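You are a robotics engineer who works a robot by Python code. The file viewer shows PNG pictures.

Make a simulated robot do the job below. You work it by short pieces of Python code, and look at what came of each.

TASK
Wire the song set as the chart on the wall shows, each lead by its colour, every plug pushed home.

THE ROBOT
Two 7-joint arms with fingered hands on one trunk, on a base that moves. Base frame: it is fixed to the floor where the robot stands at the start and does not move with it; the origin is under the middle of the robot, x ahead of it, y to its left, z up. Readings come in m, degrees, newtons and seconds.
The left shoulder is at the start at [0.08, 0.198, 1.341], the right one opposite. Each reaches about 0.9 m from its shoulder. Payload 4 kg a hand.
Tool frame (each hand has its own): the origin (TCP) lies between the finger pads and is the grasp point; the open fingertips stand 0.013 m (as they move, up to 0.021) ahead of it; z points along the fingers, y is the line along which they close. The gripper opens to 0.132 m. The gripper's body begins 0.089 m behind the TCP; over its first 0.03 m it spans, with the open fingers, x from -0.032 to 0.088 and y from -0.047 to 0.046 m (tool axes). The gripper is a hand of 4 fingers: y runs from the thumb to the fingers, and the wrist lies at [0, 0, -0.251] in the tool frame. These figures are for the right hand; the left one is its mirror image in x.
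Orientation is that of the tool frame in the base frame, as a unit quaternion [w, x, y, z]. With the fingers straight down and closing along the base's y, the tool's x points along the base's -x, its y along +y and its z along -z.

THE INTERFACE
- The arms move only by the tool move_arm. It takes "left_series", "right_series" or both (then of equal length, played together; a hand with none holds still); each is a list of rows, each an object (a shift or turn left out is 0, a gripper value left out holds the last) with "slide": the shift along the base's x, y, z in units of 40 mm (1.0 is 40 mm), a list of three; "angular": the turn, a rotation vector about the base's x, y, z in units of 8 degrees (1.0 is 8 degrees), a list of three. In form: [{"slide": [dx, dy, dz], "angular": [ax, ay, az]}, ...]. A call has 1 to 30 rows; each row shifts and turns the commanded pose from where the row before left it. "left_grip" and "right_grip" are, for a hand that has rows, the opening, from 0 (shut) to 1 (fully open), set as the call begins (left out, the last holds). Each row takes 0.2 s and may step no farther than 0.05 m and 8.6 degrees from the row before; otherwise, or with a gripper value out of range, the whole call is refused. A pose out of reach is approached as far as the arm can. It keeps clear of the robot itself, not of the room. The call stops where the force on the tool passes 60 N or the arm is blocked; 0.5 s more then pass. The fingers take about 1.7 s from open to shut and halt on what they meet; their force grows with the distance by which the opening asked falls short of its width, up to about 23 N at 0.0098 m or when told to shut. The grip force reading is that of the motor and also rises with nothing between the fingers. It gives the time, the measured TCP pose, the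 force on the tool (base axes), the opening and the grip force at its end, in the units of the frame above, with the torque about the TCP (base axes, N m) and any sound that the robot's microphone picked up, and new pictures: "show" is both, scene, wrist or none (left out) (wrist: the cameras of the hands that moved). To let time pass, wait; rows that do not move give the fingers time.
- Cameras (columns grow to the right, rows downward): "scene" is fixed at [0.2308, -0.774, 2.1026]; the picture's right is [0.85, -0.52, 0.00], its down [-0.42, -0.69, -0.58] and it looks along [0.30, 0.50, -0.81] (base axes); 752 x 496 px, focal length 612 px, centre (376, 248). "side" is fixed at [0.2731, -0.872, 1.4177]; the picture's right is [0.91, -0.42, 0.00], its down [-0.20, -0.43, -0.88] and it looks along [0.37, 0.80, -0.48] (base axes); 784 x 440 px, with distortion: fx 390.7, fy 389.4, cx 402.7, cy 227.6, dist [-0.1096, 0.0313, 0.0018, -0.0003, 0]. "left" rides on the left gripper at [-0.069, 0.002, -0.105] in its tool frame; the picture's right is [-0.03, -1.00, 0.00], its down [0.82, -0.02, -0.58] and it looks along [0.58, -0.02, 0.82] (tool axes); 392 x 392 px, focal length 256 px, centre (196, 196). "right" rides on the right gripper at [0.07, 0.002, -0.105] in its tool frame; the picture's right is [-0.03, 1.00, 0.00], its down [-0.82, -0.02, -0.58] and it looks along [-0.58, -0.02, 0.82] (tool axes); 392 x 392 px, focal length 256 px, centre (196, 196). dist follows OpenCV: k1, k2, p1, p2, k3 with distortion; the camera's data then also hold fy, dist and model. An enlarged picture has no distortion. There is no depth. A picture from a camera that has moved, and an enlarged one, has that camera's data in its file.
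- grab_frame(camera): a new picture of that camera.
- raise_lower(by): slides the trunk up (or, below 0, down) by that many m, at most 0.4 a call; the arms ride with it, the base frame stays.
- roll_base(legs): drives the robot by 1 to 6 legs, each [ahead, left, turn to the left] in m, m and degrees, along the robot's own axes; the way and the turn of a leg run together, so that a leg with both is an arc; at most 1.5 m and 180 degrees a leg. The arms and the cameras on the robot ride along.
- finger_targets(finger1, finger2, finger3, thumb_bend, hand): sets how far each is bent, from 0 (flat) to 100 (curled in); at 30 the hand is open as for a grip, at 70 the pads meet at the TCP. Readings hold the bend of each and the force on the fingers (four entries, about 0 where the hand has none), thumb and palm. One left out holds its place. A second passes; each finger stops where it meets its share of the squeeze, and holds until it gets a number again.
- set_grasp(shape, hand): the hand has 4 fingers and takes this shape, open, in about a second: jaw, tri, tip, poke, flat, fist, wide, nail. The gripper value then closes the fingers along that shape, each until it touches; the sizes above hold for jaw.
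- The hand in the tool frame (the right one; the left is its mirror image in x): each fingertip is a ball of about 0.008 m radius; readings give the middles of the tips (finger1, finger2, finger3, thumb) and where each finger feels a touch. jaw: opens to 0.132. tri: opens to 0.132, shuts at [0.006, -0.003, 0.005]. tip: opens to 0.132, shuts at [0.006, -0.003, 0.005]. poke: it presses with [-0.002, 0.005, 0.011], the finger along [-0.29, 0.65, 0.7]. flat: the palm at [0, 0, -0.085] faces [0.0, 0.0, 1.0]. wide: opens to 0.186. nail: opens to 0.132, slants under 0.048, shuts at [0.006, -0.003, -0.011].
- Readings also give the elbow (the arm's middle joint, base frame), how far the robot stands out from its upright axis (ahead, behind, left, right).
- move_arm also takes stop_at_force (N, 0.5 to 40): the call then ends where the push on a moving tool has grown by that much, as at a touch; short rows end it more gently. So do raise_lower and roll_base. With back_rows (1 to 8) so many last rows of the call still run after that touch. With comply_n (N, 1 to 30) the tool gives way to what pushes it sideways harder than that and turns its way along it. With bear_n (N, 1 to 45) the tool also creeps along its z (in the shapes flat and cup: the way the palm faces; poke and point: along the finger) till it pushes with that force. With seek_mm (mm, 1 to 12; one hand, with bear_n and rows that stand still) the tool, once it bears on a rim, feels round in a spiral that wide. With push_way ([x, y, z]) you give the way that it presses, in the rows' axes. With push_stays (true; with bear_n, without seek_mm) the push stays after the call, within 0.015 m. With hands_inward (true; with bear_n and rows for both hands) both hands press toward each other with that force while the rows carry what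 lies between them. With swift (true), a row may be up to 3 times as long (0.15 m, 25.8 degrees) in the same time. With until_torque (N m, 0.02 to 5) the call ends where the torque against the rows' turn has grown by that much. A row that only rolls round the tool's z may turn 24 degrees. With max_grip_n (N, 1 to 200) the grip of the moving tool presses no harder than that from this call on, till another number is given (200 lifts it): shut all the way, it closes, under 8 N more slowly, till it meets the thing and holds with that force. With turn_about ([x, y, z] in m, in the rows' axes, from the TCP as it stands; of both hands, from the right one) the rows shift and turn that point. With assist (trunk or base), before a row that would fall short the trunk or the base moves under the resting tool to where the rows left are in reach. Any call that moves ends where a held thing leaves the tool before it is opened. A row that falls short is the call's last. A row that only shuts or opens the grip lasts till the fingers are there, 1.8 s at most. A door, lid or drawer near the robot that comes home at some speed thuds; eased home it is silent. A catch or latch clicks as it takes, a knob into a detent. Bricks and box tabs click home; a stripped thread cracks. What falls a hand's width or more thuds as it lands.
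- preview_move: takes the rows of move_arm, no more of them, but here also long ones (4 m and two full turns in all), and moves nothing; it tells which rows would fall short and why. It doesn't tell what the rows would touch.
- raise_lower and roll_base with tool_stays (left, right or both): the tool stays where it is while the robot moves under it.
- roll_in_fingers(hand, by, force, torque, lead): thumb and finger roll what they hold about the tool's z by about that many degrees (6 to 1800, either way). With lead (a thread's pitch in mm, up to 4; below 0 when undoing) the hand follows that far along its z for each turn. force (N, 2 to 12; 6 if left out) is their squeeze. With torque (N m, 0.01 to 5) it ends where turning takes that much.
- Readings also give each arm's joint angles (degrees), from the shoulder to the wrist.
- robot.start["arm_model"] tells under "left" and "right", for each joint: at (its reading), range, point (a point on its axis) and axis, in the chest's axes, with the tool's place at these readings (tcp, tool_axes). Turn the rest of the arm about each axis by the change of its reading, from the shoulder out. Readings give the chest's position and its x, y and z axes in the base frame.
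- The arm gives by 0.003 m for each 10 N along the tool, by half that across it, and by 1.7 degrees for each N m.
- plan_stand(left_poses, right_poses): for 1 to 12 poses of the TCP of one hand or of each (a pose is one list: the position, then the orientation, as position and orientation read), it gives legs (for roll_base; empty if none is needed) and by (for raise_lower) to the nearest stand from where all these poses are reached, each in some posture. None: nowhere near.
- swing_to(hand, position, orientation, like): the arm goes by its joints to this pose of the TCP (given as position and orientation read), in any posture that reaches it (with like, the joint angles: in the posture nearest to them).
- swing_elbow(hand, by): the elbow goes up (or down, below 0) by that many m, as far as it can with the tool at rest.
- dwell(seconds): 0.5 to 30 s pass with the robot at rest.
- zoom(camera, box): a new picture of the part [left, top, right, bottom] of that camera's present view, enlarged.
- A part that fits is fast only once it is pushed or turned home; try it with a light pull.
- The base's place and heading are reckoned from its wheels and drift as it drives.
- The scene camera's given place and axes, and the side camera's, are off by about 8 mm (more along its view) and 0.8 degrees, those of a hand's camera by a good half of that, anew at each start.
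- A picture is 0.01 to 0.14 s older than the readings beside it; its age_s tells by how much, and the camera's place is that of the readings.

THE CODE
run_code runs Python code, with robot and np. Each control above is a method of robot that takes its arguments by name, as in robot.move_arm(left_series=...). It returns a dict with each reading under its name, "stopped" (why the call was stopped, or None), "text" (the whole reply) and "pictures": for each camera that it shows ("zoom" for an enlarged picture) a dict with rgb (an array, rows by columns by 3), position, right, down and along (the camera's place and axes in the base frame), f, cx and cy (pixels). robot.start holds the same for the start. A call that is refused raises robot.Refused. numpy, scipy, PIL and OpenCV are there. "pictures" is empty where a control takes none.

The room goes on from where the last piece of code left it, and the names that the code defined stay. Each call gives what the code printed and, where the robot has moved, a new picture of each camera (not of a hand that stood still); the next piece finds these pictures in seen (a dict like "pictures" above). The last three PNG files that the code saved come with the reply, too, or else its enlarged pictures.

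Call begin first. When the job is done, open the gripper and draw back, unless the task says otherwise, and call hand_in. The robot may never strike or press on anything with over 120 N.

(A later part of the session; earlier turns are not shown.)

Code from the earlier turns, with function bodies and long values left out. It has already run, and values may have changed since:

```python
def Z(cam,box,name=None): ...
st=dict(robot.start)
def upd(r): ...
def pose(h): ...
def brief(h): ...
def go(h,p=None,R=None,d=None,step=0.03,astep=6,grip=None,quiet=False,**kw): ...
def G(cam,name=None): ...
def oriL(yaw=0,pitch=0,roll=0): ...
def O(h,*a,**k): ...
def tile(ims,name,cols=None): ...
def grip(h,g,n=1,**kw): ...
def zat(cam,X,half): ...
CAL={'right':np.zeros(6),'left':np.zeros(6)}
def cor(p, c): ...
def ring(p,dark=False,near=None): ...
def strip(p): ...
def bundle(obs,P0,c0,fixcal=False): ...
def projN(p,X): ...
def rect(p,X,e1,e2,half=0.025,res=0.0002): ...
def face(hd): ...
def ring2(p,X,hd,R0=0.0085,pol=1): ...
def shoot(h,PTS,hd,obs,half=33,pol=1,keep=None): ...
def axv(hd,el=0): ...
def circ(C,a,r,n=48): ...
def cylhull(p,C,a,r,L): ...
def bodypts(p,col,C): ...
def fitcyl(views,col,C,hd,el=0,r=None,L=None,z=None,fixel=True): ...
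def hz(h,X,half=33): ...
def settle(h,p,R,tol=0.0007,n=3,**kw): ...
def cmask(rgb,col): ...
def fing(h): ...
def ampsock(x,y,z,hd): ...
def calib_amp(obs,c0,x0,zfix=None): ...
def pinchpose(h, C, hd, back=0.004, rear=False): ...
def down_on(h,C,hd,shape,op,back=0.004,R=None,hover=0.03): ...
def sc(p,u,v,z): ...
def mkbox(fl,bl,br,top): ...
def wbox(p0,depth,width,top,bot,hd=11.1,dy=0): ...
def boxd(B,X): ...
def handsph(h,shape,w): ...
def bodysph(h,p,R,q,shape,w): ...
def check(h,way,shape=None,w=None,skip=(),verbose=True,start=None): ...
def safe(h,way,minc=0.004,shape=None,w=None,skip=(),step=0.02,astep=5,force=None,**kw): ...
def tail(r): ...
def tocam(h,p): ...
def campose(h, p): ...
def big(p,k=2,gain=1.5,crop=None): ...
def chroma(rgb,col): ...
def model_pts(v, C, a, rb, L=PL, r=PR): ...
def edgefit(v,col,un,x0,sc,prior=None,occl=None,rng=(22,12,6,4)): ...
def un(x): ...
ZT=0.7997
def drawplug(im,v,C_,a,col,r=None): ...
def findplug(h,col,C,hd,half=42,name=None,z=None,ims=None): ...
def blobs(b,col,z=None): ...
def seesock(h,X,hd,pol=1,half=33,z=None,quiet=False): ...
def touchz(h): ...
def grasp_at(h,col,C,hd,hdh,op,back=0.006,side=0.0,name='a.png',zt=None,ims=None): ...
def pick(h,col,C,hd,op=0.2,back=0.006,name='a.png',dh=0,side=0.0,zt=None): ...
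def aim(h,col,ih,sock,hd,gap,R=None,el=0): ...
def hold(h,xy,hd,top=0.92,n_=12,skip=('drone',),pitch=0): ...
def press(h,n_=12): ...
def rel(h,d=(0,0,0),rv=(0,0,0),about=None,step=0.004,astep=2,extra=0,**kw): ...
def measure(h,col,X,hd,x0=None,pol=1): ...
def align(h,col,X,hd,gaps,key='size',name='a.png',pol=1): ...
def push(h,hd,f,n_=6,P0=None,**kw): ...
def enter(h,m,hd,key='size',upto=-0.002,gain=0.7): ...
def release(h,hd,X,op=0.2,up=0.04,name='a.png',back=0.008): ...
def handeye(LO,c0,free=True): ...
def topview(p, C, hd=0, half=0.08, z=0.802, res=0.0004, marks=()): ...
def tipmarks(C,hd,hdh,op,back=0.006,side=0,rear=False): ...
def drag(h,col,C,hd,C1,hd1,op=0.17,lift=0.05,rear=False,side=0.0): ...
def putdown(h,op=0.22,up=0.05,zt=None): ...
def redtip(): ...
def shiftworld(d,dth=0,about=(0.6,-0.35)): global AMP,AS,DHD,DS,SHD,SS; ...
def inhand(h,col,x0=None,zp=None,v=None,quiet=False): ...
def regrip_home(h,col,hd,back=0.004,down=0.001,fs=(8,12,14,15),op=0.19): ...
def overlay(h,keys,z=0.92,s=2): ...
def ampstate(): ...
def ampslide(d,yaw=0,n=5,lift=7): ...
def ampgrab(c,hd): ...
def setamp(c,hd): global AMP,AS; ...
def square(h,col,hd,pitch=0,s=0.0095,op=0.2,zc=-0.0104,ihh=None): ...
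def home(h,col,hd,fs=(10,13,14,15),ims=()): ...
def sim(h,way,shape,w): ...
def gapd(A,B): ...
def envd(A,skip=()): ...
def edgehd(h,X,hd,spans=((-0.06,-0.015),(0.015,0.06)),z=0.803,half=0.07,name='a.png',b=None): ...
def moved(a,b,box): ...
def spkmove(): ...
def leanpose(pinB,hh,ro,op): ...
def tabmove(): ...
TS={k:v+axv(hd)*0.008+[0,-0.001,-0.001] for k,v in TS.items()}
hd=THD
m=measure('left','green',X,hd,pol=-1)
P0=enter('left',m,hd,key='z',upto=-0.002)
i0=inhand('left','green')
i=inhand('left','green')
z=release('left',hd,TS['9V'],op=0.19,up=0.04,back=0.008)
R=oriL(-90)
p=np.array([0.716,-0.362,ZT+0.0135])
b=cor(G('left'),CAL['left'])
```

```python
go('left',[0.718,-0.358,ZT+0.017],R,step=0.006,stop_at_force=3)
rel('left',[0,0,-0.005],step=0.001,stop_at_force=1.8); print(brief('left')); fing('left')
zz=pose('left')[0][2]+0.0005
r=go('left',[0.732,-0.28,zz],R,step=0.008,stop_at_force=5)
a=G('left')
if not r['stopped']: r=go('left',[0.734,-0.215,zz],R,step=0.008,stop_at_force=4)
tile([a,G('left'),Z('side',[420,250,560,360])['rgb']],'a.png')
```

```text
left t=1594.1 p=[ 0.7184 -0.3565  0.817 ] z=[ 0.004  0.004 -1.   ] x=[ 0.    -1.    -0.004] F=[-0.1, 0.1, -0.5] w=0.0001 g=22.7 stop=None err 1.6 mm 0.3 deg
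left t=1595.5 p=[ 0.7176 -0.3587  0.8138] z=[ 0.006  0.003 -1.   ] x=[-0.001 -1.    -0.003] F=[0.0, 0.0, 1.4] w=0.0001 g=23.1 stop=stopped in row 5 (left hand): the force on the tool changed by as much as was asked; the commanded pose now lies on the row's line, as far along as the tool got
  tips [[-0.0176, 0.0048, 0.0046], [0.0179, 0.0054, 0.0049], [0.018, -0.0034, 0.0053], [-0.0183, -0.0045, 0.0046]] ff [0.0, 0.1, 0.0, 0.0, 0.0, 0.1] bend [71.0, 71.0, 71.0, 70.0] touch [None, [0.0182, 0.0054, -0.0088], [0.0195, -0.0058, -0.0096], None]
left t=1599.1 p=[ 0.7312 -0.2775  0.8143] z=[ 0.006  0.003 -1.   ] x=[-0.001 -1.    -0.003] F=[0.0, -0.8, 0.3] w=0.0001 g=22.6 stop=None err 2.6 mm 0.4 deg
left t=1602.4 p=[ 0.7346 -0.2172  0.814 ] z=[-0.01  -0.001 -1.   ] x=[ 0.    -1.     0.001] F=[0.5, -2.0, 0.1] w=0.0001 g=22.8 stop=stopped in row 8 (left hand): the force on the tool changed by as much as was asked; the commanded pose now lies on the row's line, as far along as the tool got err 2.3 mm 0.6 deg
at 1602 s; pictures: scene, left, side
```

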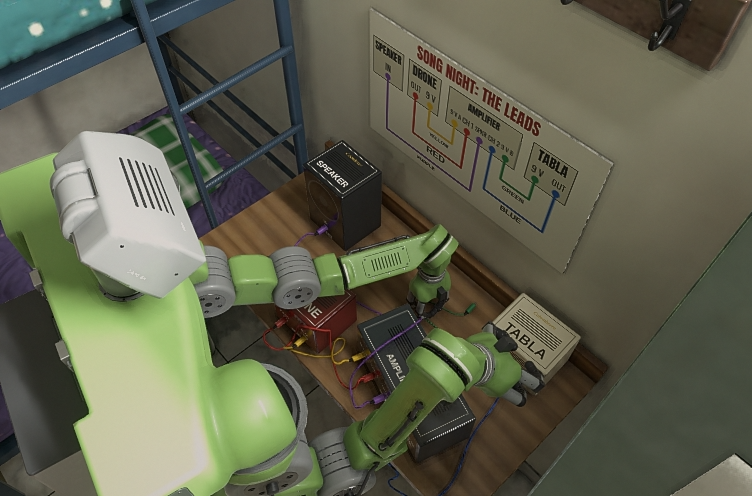

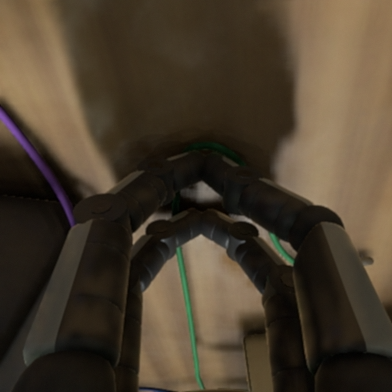

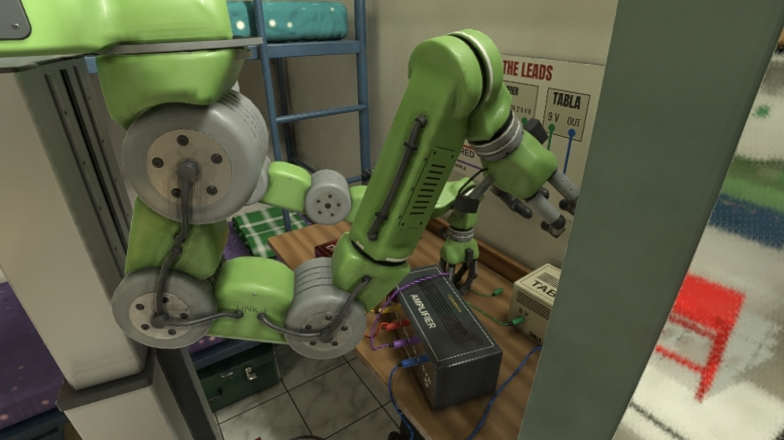

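```python
rel('left',[0,-0.012,0.002],step=0.003)
rel('left',[0,-0.003,0.09],step=0.012,stop_at_force=3); print(brief('left'))
grip('left',0.7)
assert safe('left',[((0.75,-0.23,0.93),oriL(-30))],astep=8)
b=cor(G('left'),CAL['left']); bl=blobs(b,'green')
z=hz('left',TS['9V']-axv(hd)*0.015,45)
tile([topview(b,(0.77,-0.29),0,half=0.14,res=0.0005),z['rgb']],'a.png')
```

```text
left t=1608.3 p=[ 0.7349 -0.2321  0.9053] z=[-0.008  0.    -1.   ] x=[-0.003 -1.     0.   ] F=[-0.7, -0.2, -0.6] w=0.0001 g=23.1 stop=None
clear {'amp': (-0.001, 'hand', 0, 0.12)} ik 0.0 [-15.  20.  46.  41. 129. 136.  24.]
NOT MOVING: clearance -0.001
Traceback (most recent call last):
  File "code210", line 4, in <module>
    assert safe('left',[((0.75,-0.23,0.93),oriL(-30))],astep=8)
           ~~~~^^^^^^^^^^^^^^^^^^^^^^^^^^^^^^^^^^^^^^^^^^^^^^^^
AssertionError
at 1610 s; pictures: scene, left, side
```

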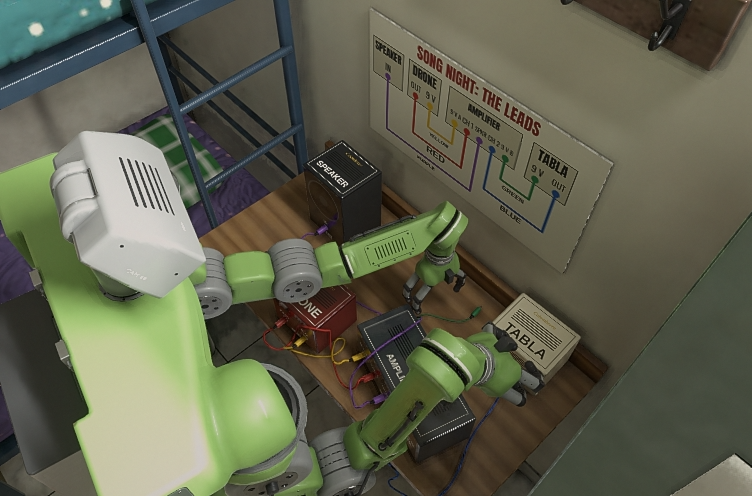

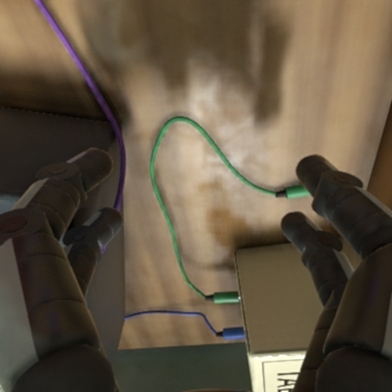

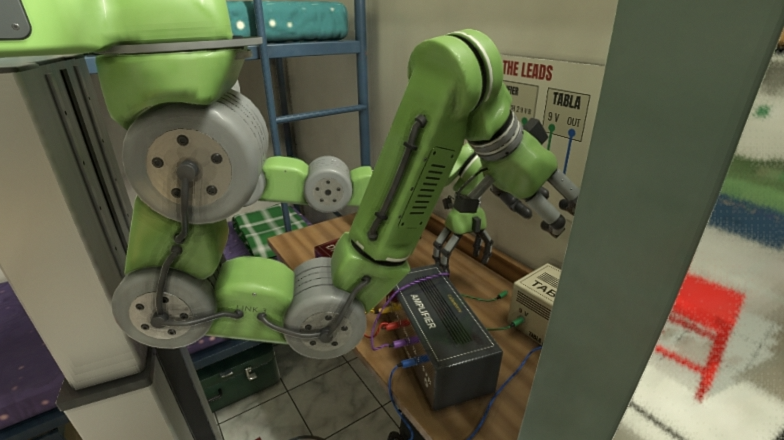

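```python
grip('left',0.4)
assert safe('left',[((0.745,-0.232,0.955),oriL(-90)),((0.76,-0.26,0.95),oriL(0))],astep=8,minc=0.002)
grip('left',0.7)
b=cor(G('left'),CAL['left']); bl=blobs(b,'green')
z=hz('left',TS['9V']-axv(hd)*0.015,45)
tile([topview(b,(0.79,-0.29),0,half=0.12,res=0.0004),z['rgb']],'a.png')
```

```text
clear {'amp': (0.023, 'hand', 0, 0.33)} ik 0.0 [-18.  28.  37.  44. 125. 141.  53.]
left t=1615.3 p=[ 0.7609 -0.2621  0.9503] z=[-0.006  0.006 -1.   ] x=[ 1.     0.006 -0.006] F=[-0.2, 0.8, 0.2] w=0.0511 g=0.0 stop=None err 2.3 mm 0.6 deg
green [ 0.7852 -0.4365  0.8057] -175 556
green [ 0.8342 -0.2866  0.8057] -171 252
at 1616 s; pictures: scene, left, side, a.png
```

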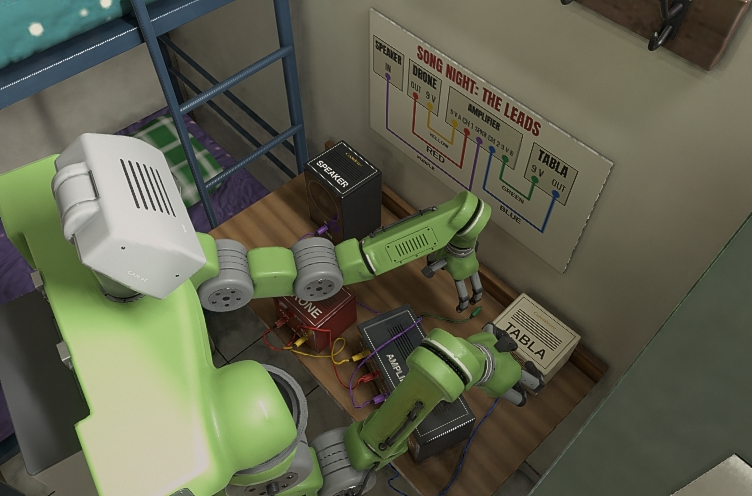

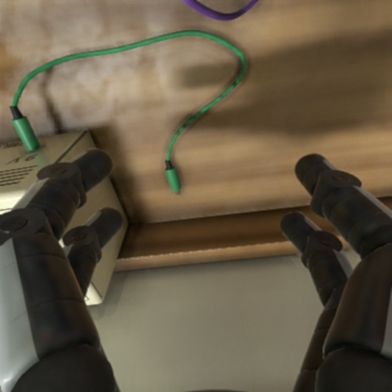

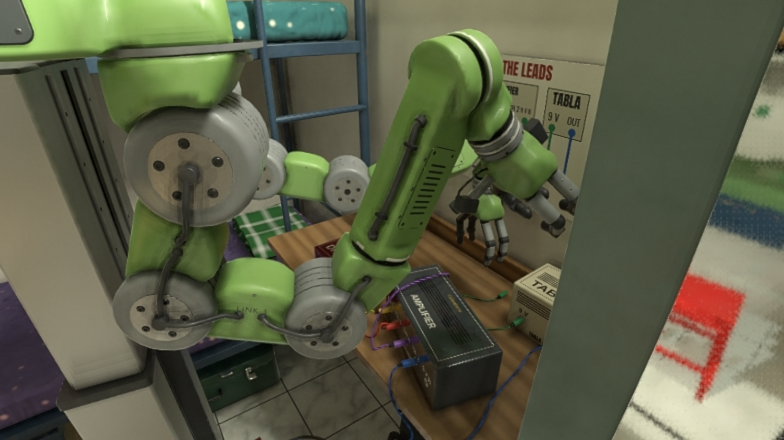

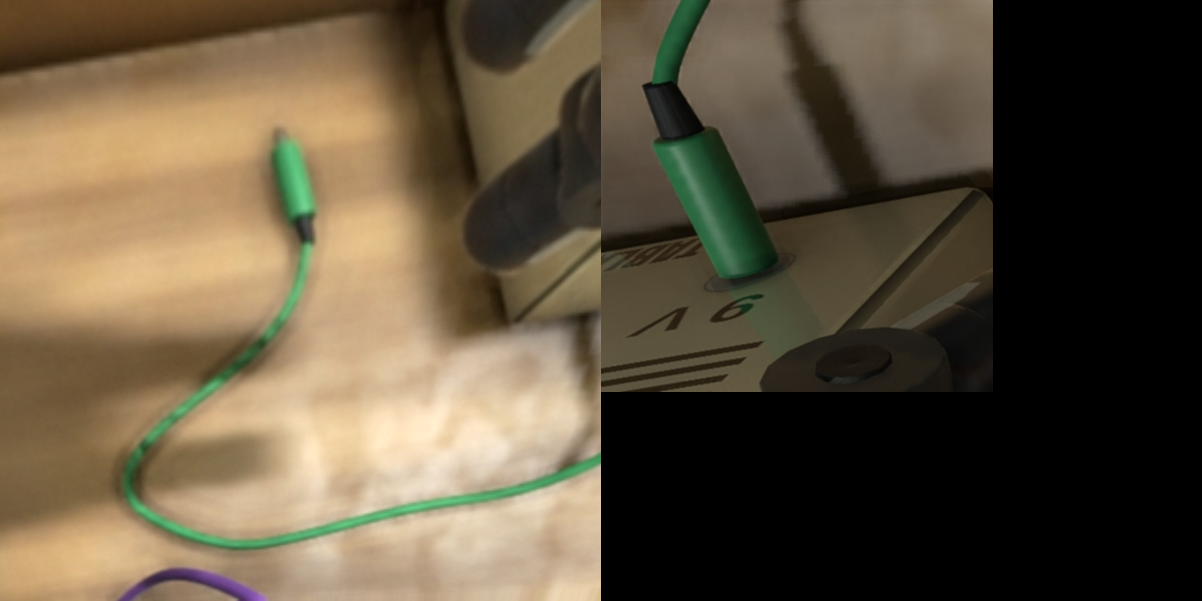

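```python
grip('left',0.25)
assert safe('left',[((0.80,-0.285,0.93),oriL(10)),((0.808,-0.288,0.87),oriL(12))],minc=0.003,force=3)
ims=[]; g2=findplug('left','green',(0.8342,-0.2866),13,half=42,ims=ims)
ok=drag('left','green',g2['C'],g2['hd'],(0.815,-0.25),0,op=0.16,lift=0.06,rear=False)
grip('left',0.5); go('left',[0.77,-0.24,0.93],oriL(0))
b=cor(G('left'),CAL['left']); bl=blobs(b,'green')
tile(ims+[topview(b,(0.79,-0.27),0,half=0.12,res=0.0004)],'a.png')
```

```text
clear {'tabla': (0.018, 'hand', 1, 1.0)} ik 0.0 [-19.  54.   3.  33. 145. 110.  86.]
left t=1624.2 p=[ 0.8108 -0.286   0.8716] z=[ 0.01   0.003 -1.   ] x=[0.979 0.205 0.01 ] F=[0.4, 0.7, -0.3] w=0.032 g=0.1 stop=None err 3.8 mm 0.6 deg
green C [ 0.8351 -0.2869  0.8057] hd 15.0 rms 0.066
clear {'tabla': (0.014, 'hand', 1, 1.0), 'amp': (0.033, 'hand', 2, 1.0)} ik 0.016 [-16.  89. -25.   3. 156.  84.  82.]
NO
left t=1626.4 p=[ 0.7685 -0.2401  0.9262] z=[ 0.004 -0.002 -1.   ] x=[1.    0.01  0.004] F=[0.6, 1.0, -0.1] w=0.0657 g=0.1 stop=None err 4.1 mm 0.6 deg
green [ 0.6939 -0.2728  0.8057] 93 231
green [ 0.7109 -0.3525  0.8057] 101 105
green [ 0.7127 -0.3652  0.8057] 104 92
green [ 0.7204 -0.3947  0.8057] 112 110
green [ 0.8368 -0.2879  0.8057] -170 299
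at 1626 s; pictures: scene, left, side, a.png
```

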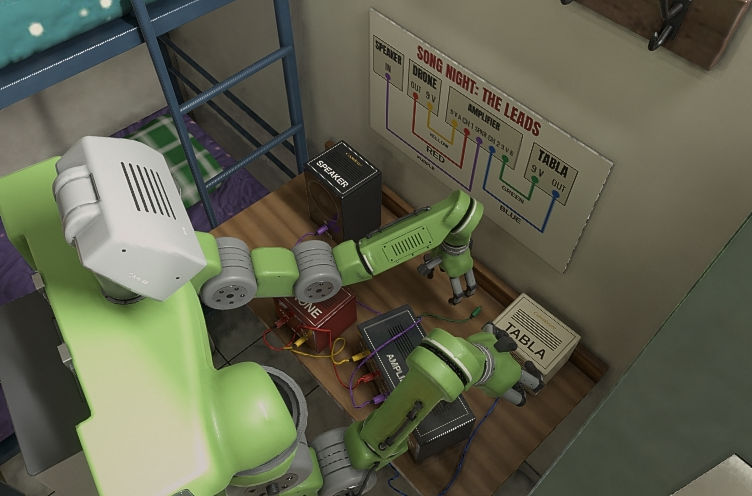

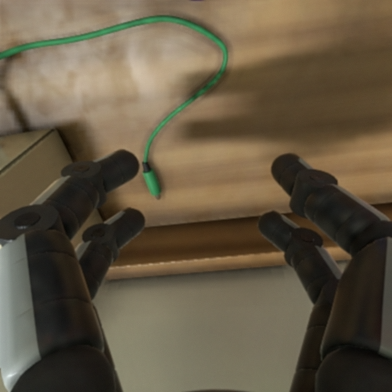

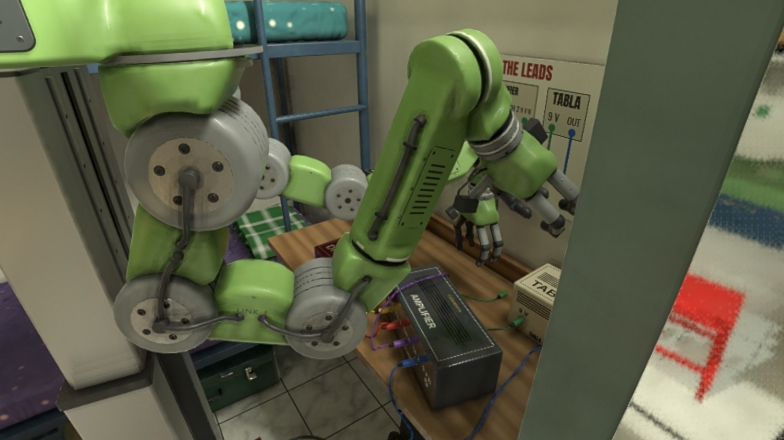

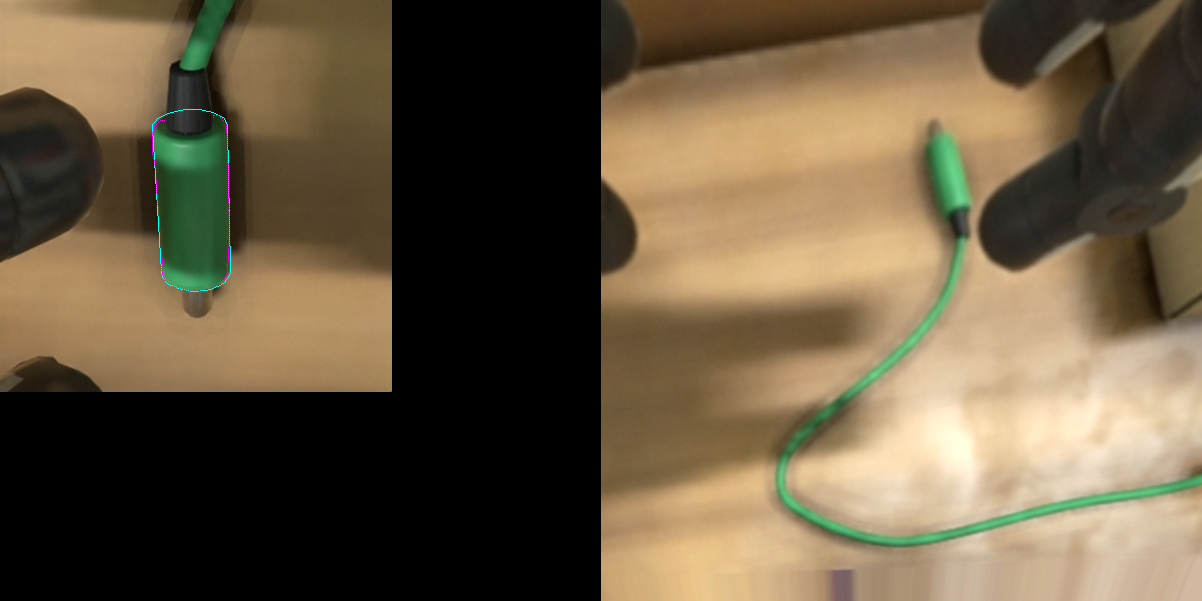

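```python
from PIL import Image
a=robot.grab_frame(camera='scene')['pictures']['scene']['rgb']; Image.fromarray(a).save('a.png')
b=robot.grab_frame(camera='side')['pictures']['side']['rgb']; Image.fromarray(b).save('b.png')
c=robot.grab_frame(camera='left')['pictures']['left']['rgb']; Image.fromarray(c).resize((784,784)).save('c.png')
```

```text
at 1626 s; pictures: a.png, b.png, c.png
```

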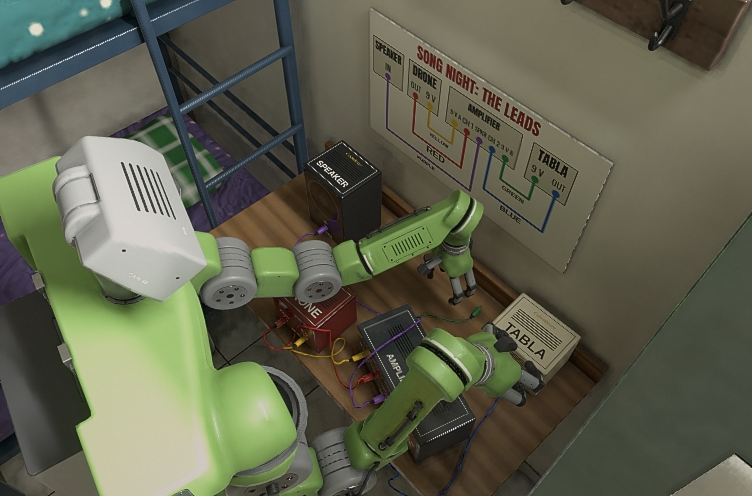

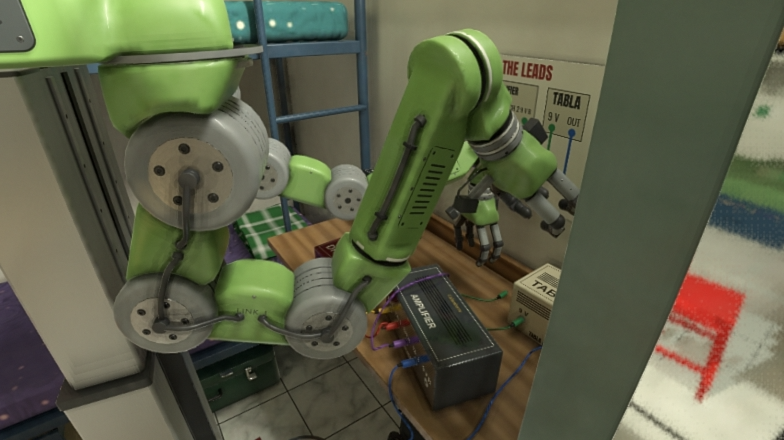

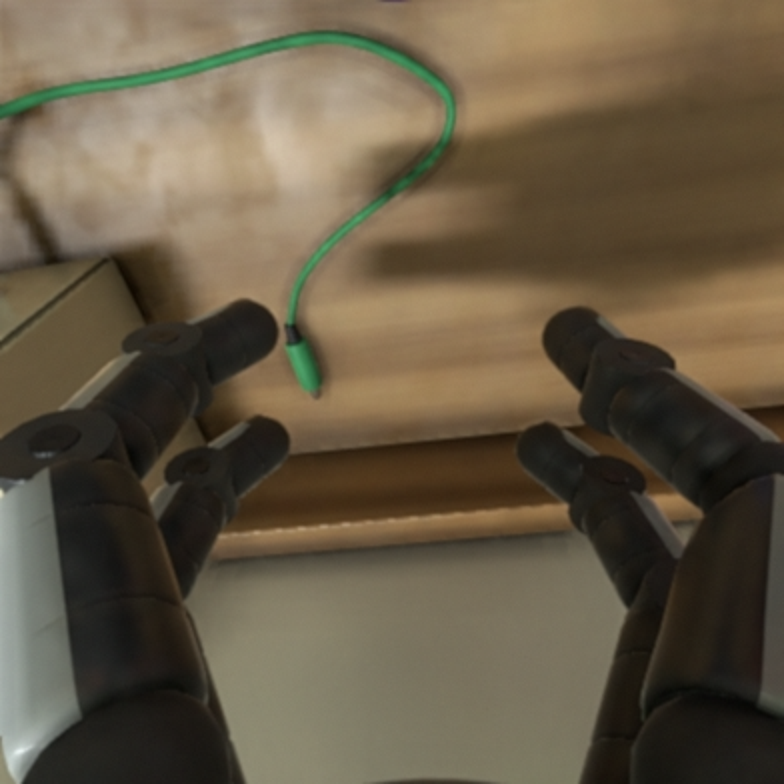

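```python
PL,RL=pose('left')
ok=safe('left',[(PL+[-0.03,0.01,0.08],RL),(np.array([0.66,-0.08,1.12]),oriL(10,25)),(np.array([0.615,0.015,1.13]),oriL(10,35))])
print(ok)
if ok:
    upd(robot.set_grasp(shape='jaw',hand='right')); grip('right',0.4)
    ok=safe('right',[(np.array([0.70,-0.42,1.12]),O('right',5,20)),(np.array([0.78,-0.30,1.0]),O('right',12,5)),(np.array([0.80,-0.288,0.93]),O('right',12))])
    print(ok)
```

```text
clear {} ik 0.0 [ 20. -38.  89.  96. 127. 146.  26.]
left t=1632.8 p=[0.6162 0.0127 1.1311] z=[ 0.562  0.102 -0.821] x=[0.808 0.146 0.571] F=[-0.6, -0.4, -0.3] w=0.0657 g=0.2 stop=None err 2.8 mm 0.3 deg
True
clear {'tabla': (0.033, 'hand', 2, 1.0)} ik 0.0 [-20.  48.  17.  32. 139. 120.  56.]
right t=1642.6 p=[ 0.7984 -0.287   0.9292] z=[ 0.002  0.002 -1.   ] x=[-0.979 -0.203 -0.002] F=[0.7, 0.4, 0.7] w=0.0521 g=0.0 stop=None err 2.0 mm 0.3 deg
True
at 1643 s; pictures: scene, right, left, side
```

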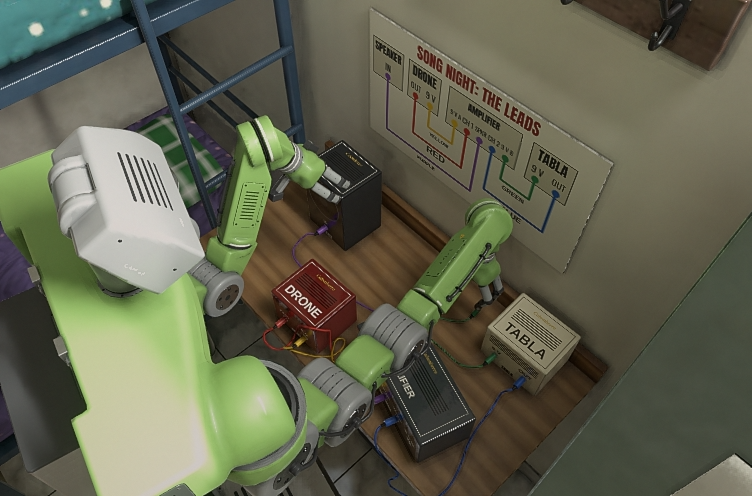

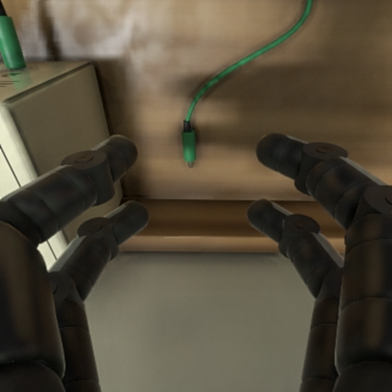

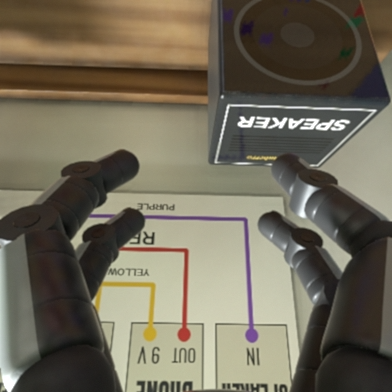

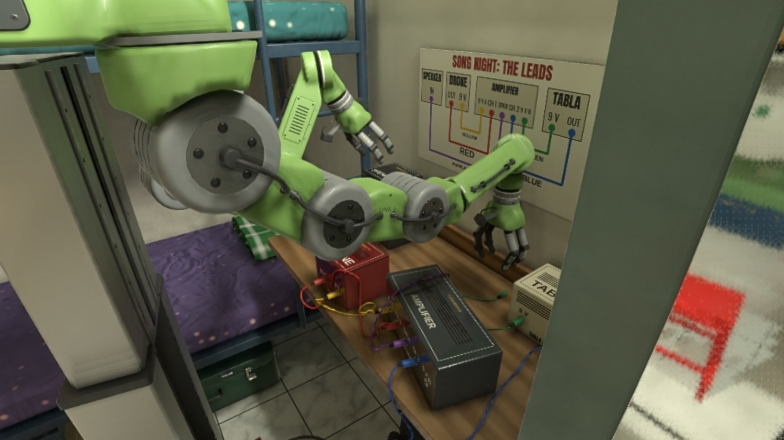

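```python
ims=[]
f=findplug('right','green',(0.835,-0.287),14,half=36,ims=ims)
b=cor(G('right'),CAL['right'])
ims.append(topview(b,f['C'],0,half=0.12,res=0.0005))
ims.append(overlay('right',['tabla','amp','rail'],z=0.915,s=1))
tile(ims,'a.png')
h='right'; C=np.r_[f['C'][:2],ZT]; hd=f['hd']
for C1,hd1 in [((0.815,-0.262),5),((0.80,-0.265),0)]:
    R=O(h,hd); t0=pinchpose(h,C,hd,0.002); t0[2]=ZT+0.014
    t1=pinchpose(h,np.array([C1[0],C1[1],ZT]),hd1,0.002); t1[2]=ZT+0.0155
    check(h,[(t0+[0,0,0.03],R),(t0,R),(t1,O(h,hd1)),(t1+[0,0,0.05],O(h,hd1))],'jaw',0.17*0.132,skip=('table',))
    t2=t1.copy(); t2[2]=ZT-0.003
    check(h,[(t2+[0,0,0.05],O(h,hd1)),(t2,O(h,hd1))],'nail',0.2*0.132,skip=('table',))
```

```text
green C [ 0.8319 -0.2908  0.8057] hd 13.8 rms 0.06
clear {'tabla': (0.011, 'hand', 1, 1.0)} ik 0.008 [-22.  56.  -1.  33. 146. 107.  73.]
clear {'tabla': (0.017, 'hand', 0, 0.6), 'amp': (0.034, 'hand', 1, 1.0)} ik 0.0093 [-22.  65. -12.  19. 156.  83.  83.]
clear {'tabla': (0.011, 'hand', 1, 1.0), 'amp': (0.02, 'hand', 2, 1.0)} ik 0.008 [-22.  49.   2.  42. 142. 114.  75.]
clear {'tabla': (0.017, 'hand', 0, 0.6), 'amp': (0.019, 'hand', 1, 1.0)} ik 0.0007 [-22.  65. -12.  19. 155.  85.  88.]
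at 1643 s; pictures: a.png
```

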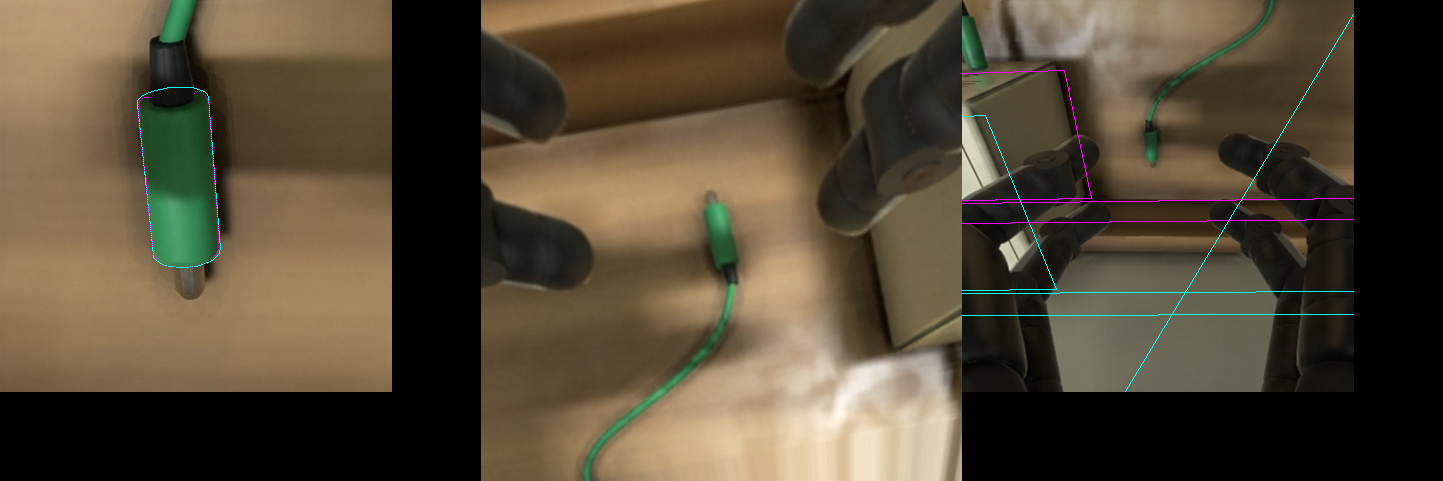

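```python
r=upd(robot.raise_lower(by=-0.045,tool_stays='both')); print(r['stopped'],st['chest position'],st['right_elbow'],st['left_elbow'],brief('right'))
for C1,hd1 in [((0.815,-0.267),5)]:
    R=O(h,hd); t0=pinchpose(h,C,hd,0.002); t0[2]=ZT+0.014
    t1=pinchpose(h,np.array([C1[0],C1[1],ZT]),hd1,0.002); t1[2]=ZT+0.0155
    check(h,[(t0+[0,0,0.03],R),(t0,R),(t1,O(h,hd1)),(t1+[0,0,0.05],O(h,hd1))],'jaw',0.17*0.132,skip=('table',))
    t2=t1.copy(); t2[2]=ZT-0.003
    check(h,[(t2+[0,0,0.05],O(h,hd1)),(t2,O(h,hd1))],'nail',0.2*0.132,skip=('table',))
f=findplug('right','green',C,hd,half=36)
```

```text
None [0.1595, -0.2872, 1.3049] [0.5099, -0.3911, 1.1422] [0.3044, -0.0662, 1.088] right t=1645.2 p=[ 0.8    -0.2877  0.9297] z=[ 0.002  0.    -1.   ] x=[-0.979 -0.205 -0.002] F=[0.4, 0.0, -0.1] w=0.0521 g=0.1 stop=None
clear {'tabla': (0.011, 'hand', 1, 1.0)} ik 0.0036 [-22.  53.   2.  38. 143. 113.  69.]
clear {'tabla': (0.014, 'hand', 0, 0.6)} ik 0.0034 [-22.  67. -12.  19. 155.  86.  81.]
green C [ 0.8325 -0.2906  0.8057] hd 13.7 rms 0.067
at 1645 s; pictures: scene, side, 1992_zoom.png
```

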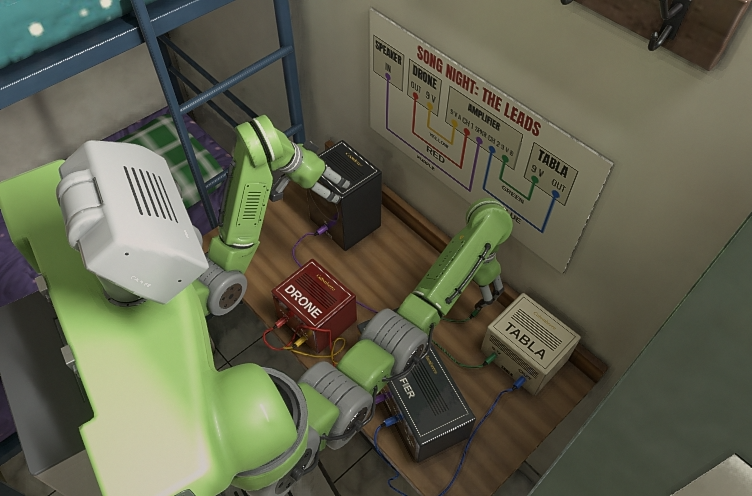

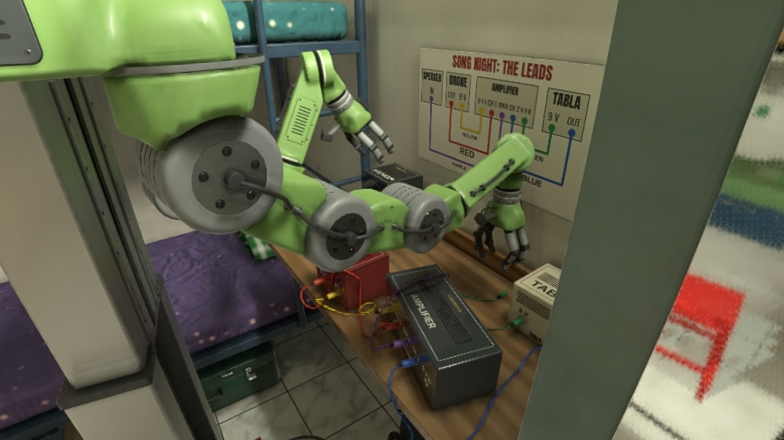

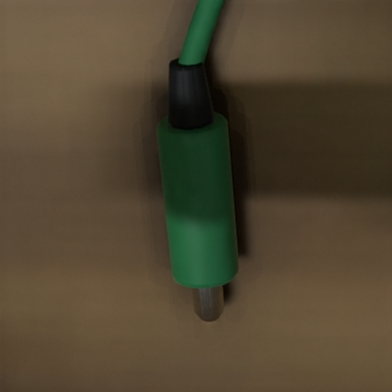

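```python
r=upd(robot.raise_lower(by=-0.035,tool_stays='both')); print(r['stopped'],st['chest position'],st['right_elbow'],st['left_elbow'],brief('right'))
f=findplug('right','green',C,hd,half=36)
ok=drag('right','green',f['C'],f['hd'],(0.815,-0.268),5,op=0.17,lift=0.06)
print(ok, st['chest position'])
ims=[]
f=findplug('right','green',(0.815,-0.268),5,half=44,ims=ims)
b=cor(G('right'),CAL['right'])
ims.append(topview(b,f['C'],0,half=0.08,res=0.0004,marks=tipmarks(f['C'],f['hd'],f['hd'],0.2)))
tile(ims,'a.png')
```

```text
None [0.1608, -0.2879, 1.2811] [0.5125, -0.3891, 1.124] [0.3094, -0.0702, 1.082] right t=1646.6 p=[ 0.8005 -0.2876  0.9299] z=[ 0.006  0.001 -1.   ] x=[-0.979 -0.203 -0.006] F=[-0.2, 0.0, -0.2] w=0.0521 g=0.0 stop=None
green C [ 0.8333 -0.2912  0.8057] hd 13.8 rms 0.083
clear {'tabla': (0.01, 'hand', 0, 1.0)} ik 0.0 [-22.  53.   1.  46. 137. 124.  63.]
right t=1652.9 p=[ 0.8137 -0.2961  0.8157] z=[ 0.    -0.004 -1.   ] x=[-0.972 -0.236  0.   ] F=[-0.3, -0.3, 0.8] w=0.0206 g=0.0 stop=None
  tips [[0.018, 0.0193, 0.0049], [-0.0183, 0.0192, 0.0052], [-0.0184, -0.0193, 0.0052], [0.0177, -0.0186, 0.0056]] ff [0.1, 0.0, 0.0, 0.0, 0.1, 0.1] bend [63.0, 63.0, 64.0, 64.0] touch [None, [-0.0187, 0.0072, -0.0094], [-0.0191, -0.0064, -0.0092], None]
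right t=1655.3 p=[ 0.8136 -0.2959  0.8159] z=[-0.002 -0.002 -1.   ] x=[-0.972 -0.234  0.002] F=[-0.1, 1.7, 3.4] w=0.0 g=6.8 stop=None
  tips [[0.0178, 0.0067, 0.0062], [-0.0179, 0.0108, 0.0048], [-0.0182, -0.0106, 0.0054], [0.0177, -0.0024, 0.0056]] ff [0.1, 6.3, 5.8, 0.0, 0.0, 0.0] bend [70.0, 69.0, 68.0, 70.0] touch [None, [-0.0185, 0.0055, 0.0072], [-0.0182, -0.0061, 0.0071], None]
right t=1656.8 p=[ 0.7957 -0.2724  0.8174] z=[ 0.002  0.    -1.   ] x=[-0.995 -0.096 -0.002] F=[0.2, -0.1, 0.4] w=0.0 g=6.9 stop=None err 2.8 mm 0.5 deg
  tips [[0.0178, 0.0067, 0.0062], [-0.0179, 0.0108, 0.0048], [-0.0182, -0.0106, 0.0054], [0.0177, -0.0024, 0.0056]] ff [0.1, 5.9, 5.6, 0.0, 0.0, 0.0] bend [70.0, 69.0, 68.0, 70.0] touch [None, [-0.0185, 0.0051, 0.0068], [-0.0182, -0.0057, 0.0075], None]
right t=1659.0 p=[ 0.7961 -0.2704  0.8764] z=[ 0.002  0.    -1.   ] x=[-0.995 -0.098 -0.002] F=[0.3, 0.1, 0.6] w=0.0251 g=0.1 stop=None err 2.2 mm 0.1 deg
True [0.1599, -0.2877, 1.2682]
green C [ 0.815  -0.271   0.8057] hd 5.6 rms 0.073
at 1659 s; pictures: scene, right, side, a.png
```

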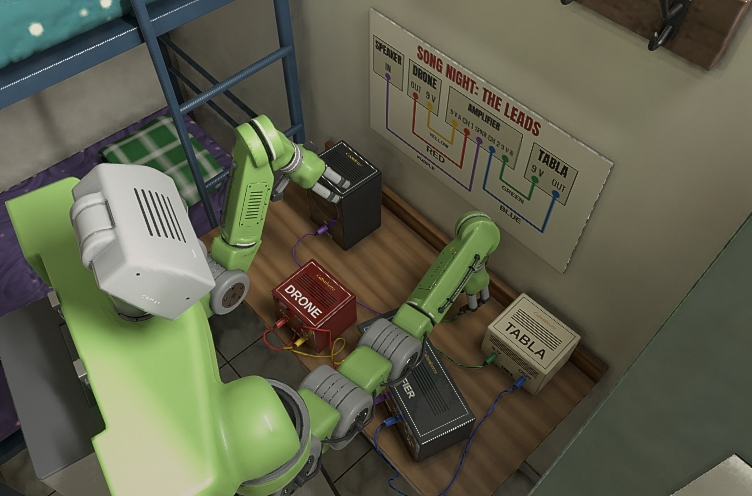

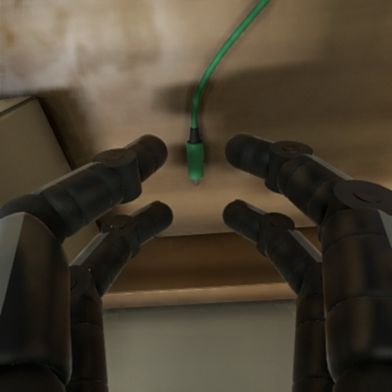

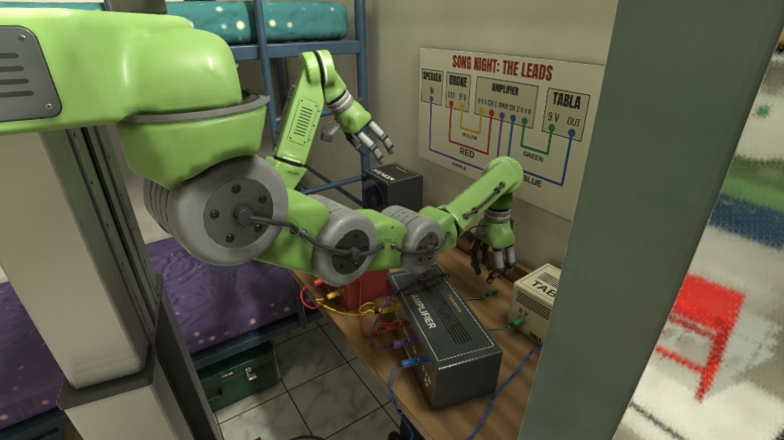

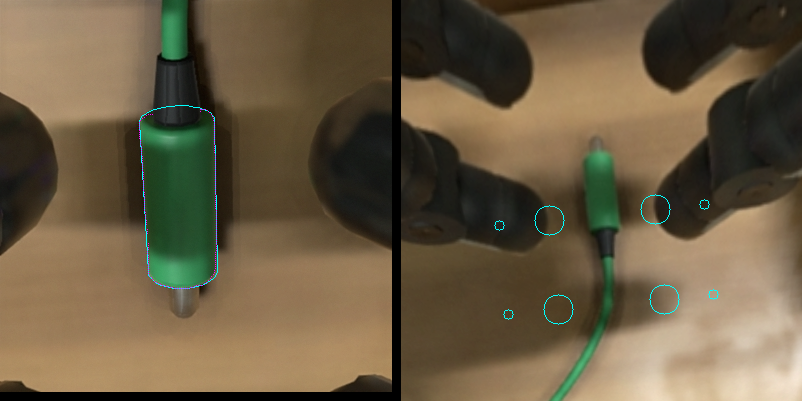

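```python
go('right',d=[-0.01,0.005,0.075],step=0.02)
upd(robot.set_grasp(shape='nail',hand='right')); grip('right',0.2,max_grip_n=200)
ih=pick('right','green',f['C'],f['hd'],op=0.2,back=0.006)
print(ih and {k:v for k,v in ih.items() if k in('C','a','x','rms')})
```

```text
right t=1660.4 p=[ 0.7859 -0.2656  0.9502] z=[ 0.002  0.    -1.   ] x=[-0.995 -0.098 -0.002] F=[0.6, -1.3, -0.2] w=0.0251 g=0.0 stop=None err 1.2 mm 0.0 deg
clear {'tabla': (0.017, 'hand', 1, 1.0), 'amp': (0.032, 'hand', 1, 1.0)} ik 0.0 [-21.  55.  -3.  37. 146. 107.  71.]
green C [ 0.8141 -0.2708  0.8057] hd 5.1 rms 0.087
right t=1672.5 p=[ 0.7905 -0.2736  0.7967] z=[ 0.004  0.002 -1.   ] x=[-0.996 -0.088 -0.004] F=[0.7, 0.1, 3.5] w=0.0267 g=0.1 stop=None
  tips [[0.0185, 0.0211, -0.0106], [-0.0183, 0.0212, -0.0104], [-0.0184, -0.0211, -0.0114], [0.0185, -0.0214, -0.0113]] ff [0.6, 0.6, 0.8, 0.0, 1.6, 0.0] bend [67.0, 67.0, 67.0, 52.0] touch [[0.019, 0.0171, -0.0023], [-0.0177, 0.0172, -0.0029], [-0.0179, -0.0173, -0.0032], [0.0192, -0.0205, -0.0035]]
  tips [[0.0188, 0.0049, -0.0099], [-0.0177, 0.012, -0.0115], [-0.0176, -0.0122, -0.0119], [0.0183, -0.0087, -0.0092]] ff [1.0, 3.6, 3.5, 0.0, 0.8, 0.1] bend [75.0, 73.0, 73.0, 60.0] touch [[0.0182, 0.0042, -0.0038], [-0.0189, 0.0061, -0.0101], [-0.0193, -0.0053, -0.0099], [0.0189, -0.0069, -0.0034]]
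in hand y,s,z mm [ 0.3  7.  -9.4] touch z -9.4 yaw/pitch [-3.2 -0.3] rb 3.7 dr -0.25 med 0.029 [21, 12, 17]
right t=1677.7 p=[ 0.7895 -0.2735  0.8157] z=[ 0.002  0.002 -1.   ] x=[-0.996 -0.088 -0.002] F=[-0.2, 0.4, -0.1] w=0.0013 g=14.1 stop=None
  tips [[0.0188, 0.0049, -0.0099], [-0.0177, 0.0109, -0.0118], [-0.0186, -0.0116, -0.0118], [0.0183, -0.0087, -0.0092]] ff [0.1, 10.7, 10.5, 0.1, 0.0, 0.0] bend [76.0, 73.0, 74.0, 61.0] touch [None, [-0.0184, 0.0059, -0.0108], [-0.0181, -0.0064, -0.0095], None]
in hand y,s,z mm [ 0.4  6.9 -9.5] touch z -9.5 yaw/pitch [-2.9 -0.4] rb 3.6 dr -0.3 med 0.03 [21, 11, 13]
{'C': array([-0.0249,  0.0001, -0.0095]), 'a': array([-0.9987, -0.0506, -0.0066]), 'x': array([ 0.0004,  0.0069, -0.0507, -0.0066, -0.0095,  0.0036, -0.0003])}
at 1678 s; pictures: scene, right, side, a.png
```

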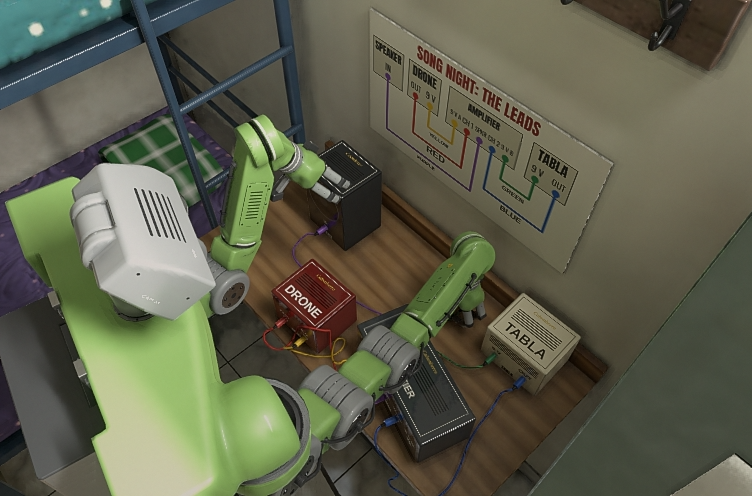

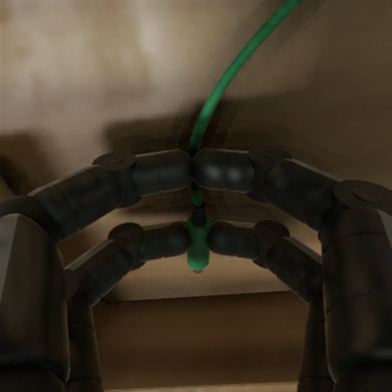

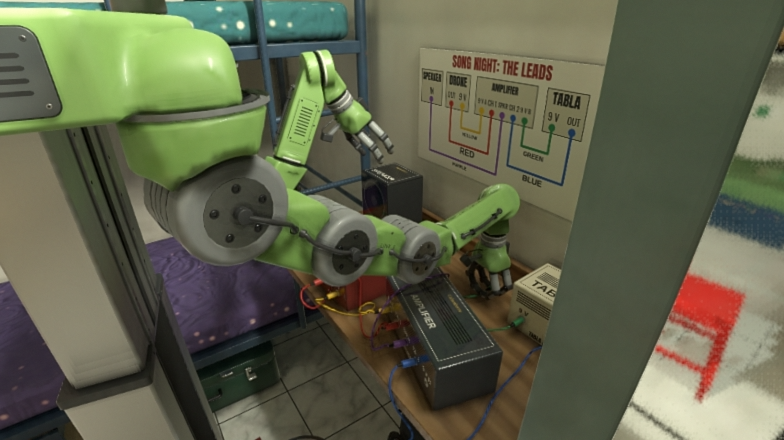

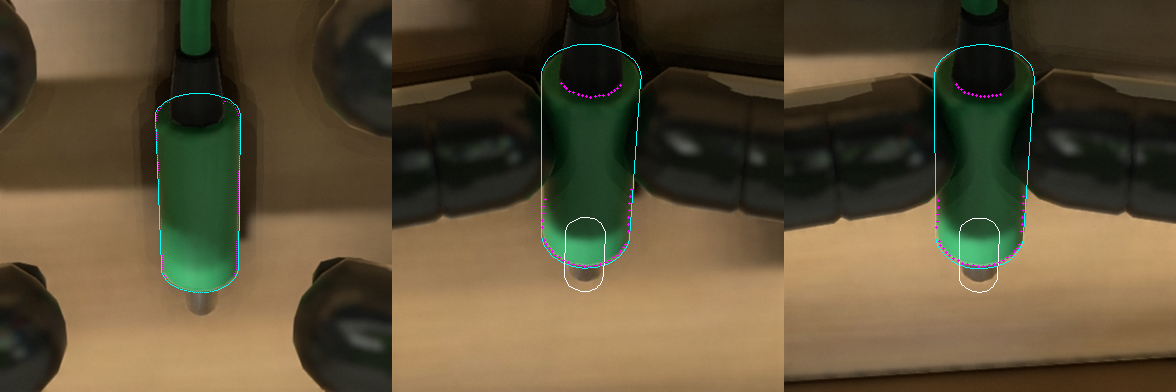

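```python
TB=np.array([0.746,-0.418,0.84])
way=[(np.array([0.775,-0.28,0.95]),O('right',5)),(np.array([0.73,-0.38,1.02]),O('right',5)),(np.array([0.70,-0.53,1.06]),O('right',5,10))]
for p,R in way: print(np.linalg.norm(p-TB).round(3))
ok=safe('right',way,step=0.012,astep=3); print(ok); fing('right'); ih=inhand('right','green',x0=ih['x']); tile([ih['im']],'a.png'); print(st['chest position'],st['right_elbow'])
```

```text
0.179
0.185
0.251
clear {'tabla': (0.022, 'hand', 0, 0.44), 'amp': (0.034, 'hand', 0, 0.11), 'table': (0.034, 'hand', 0, 0.11)} ik 0.0055 [  6.  -2.  94.  37. 109. 163.   6.]
right t=1686.8 p=[ 0.7011 -0.5298  1.061 ] z=[ 0.175  0.016 -0.984] x=[-0.98  -0.091 -0.176] F=[-0.7, 0.0, 0.3] w=0.0013 g=14.1 stop=None err 1.5 mm 0.3 deg
True
  tips [[0.0188, 0.0049, -0.0099], [-0.0177, 0.0109, -0.0118], [-0.0186, -0.0116, -0.0118], [0.0183, -0.0087, -0.0092]] ff [0.1, 10.6, 10.3, 0.0, 0.1, 0.0] bend [76.0, 74.0, 74.0, 61.0] touch [None, [-0.0185, 0.0061, -0.0102], [-0.0192, -0.0064, -0.0107], None]
in hand y,s,z mm [ 0.3  6.  -9.8] touch z -9.9 yaw/pitch [-2.2  1.6] rb 3.8 dr -0.04 med 0.019 [21, 10, 13]
[0.1589, -0.288, 1.2924] [0.3911, -0.5047, 1.1482]
at 1687 s; pictures: scene, right, side, a.png
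```

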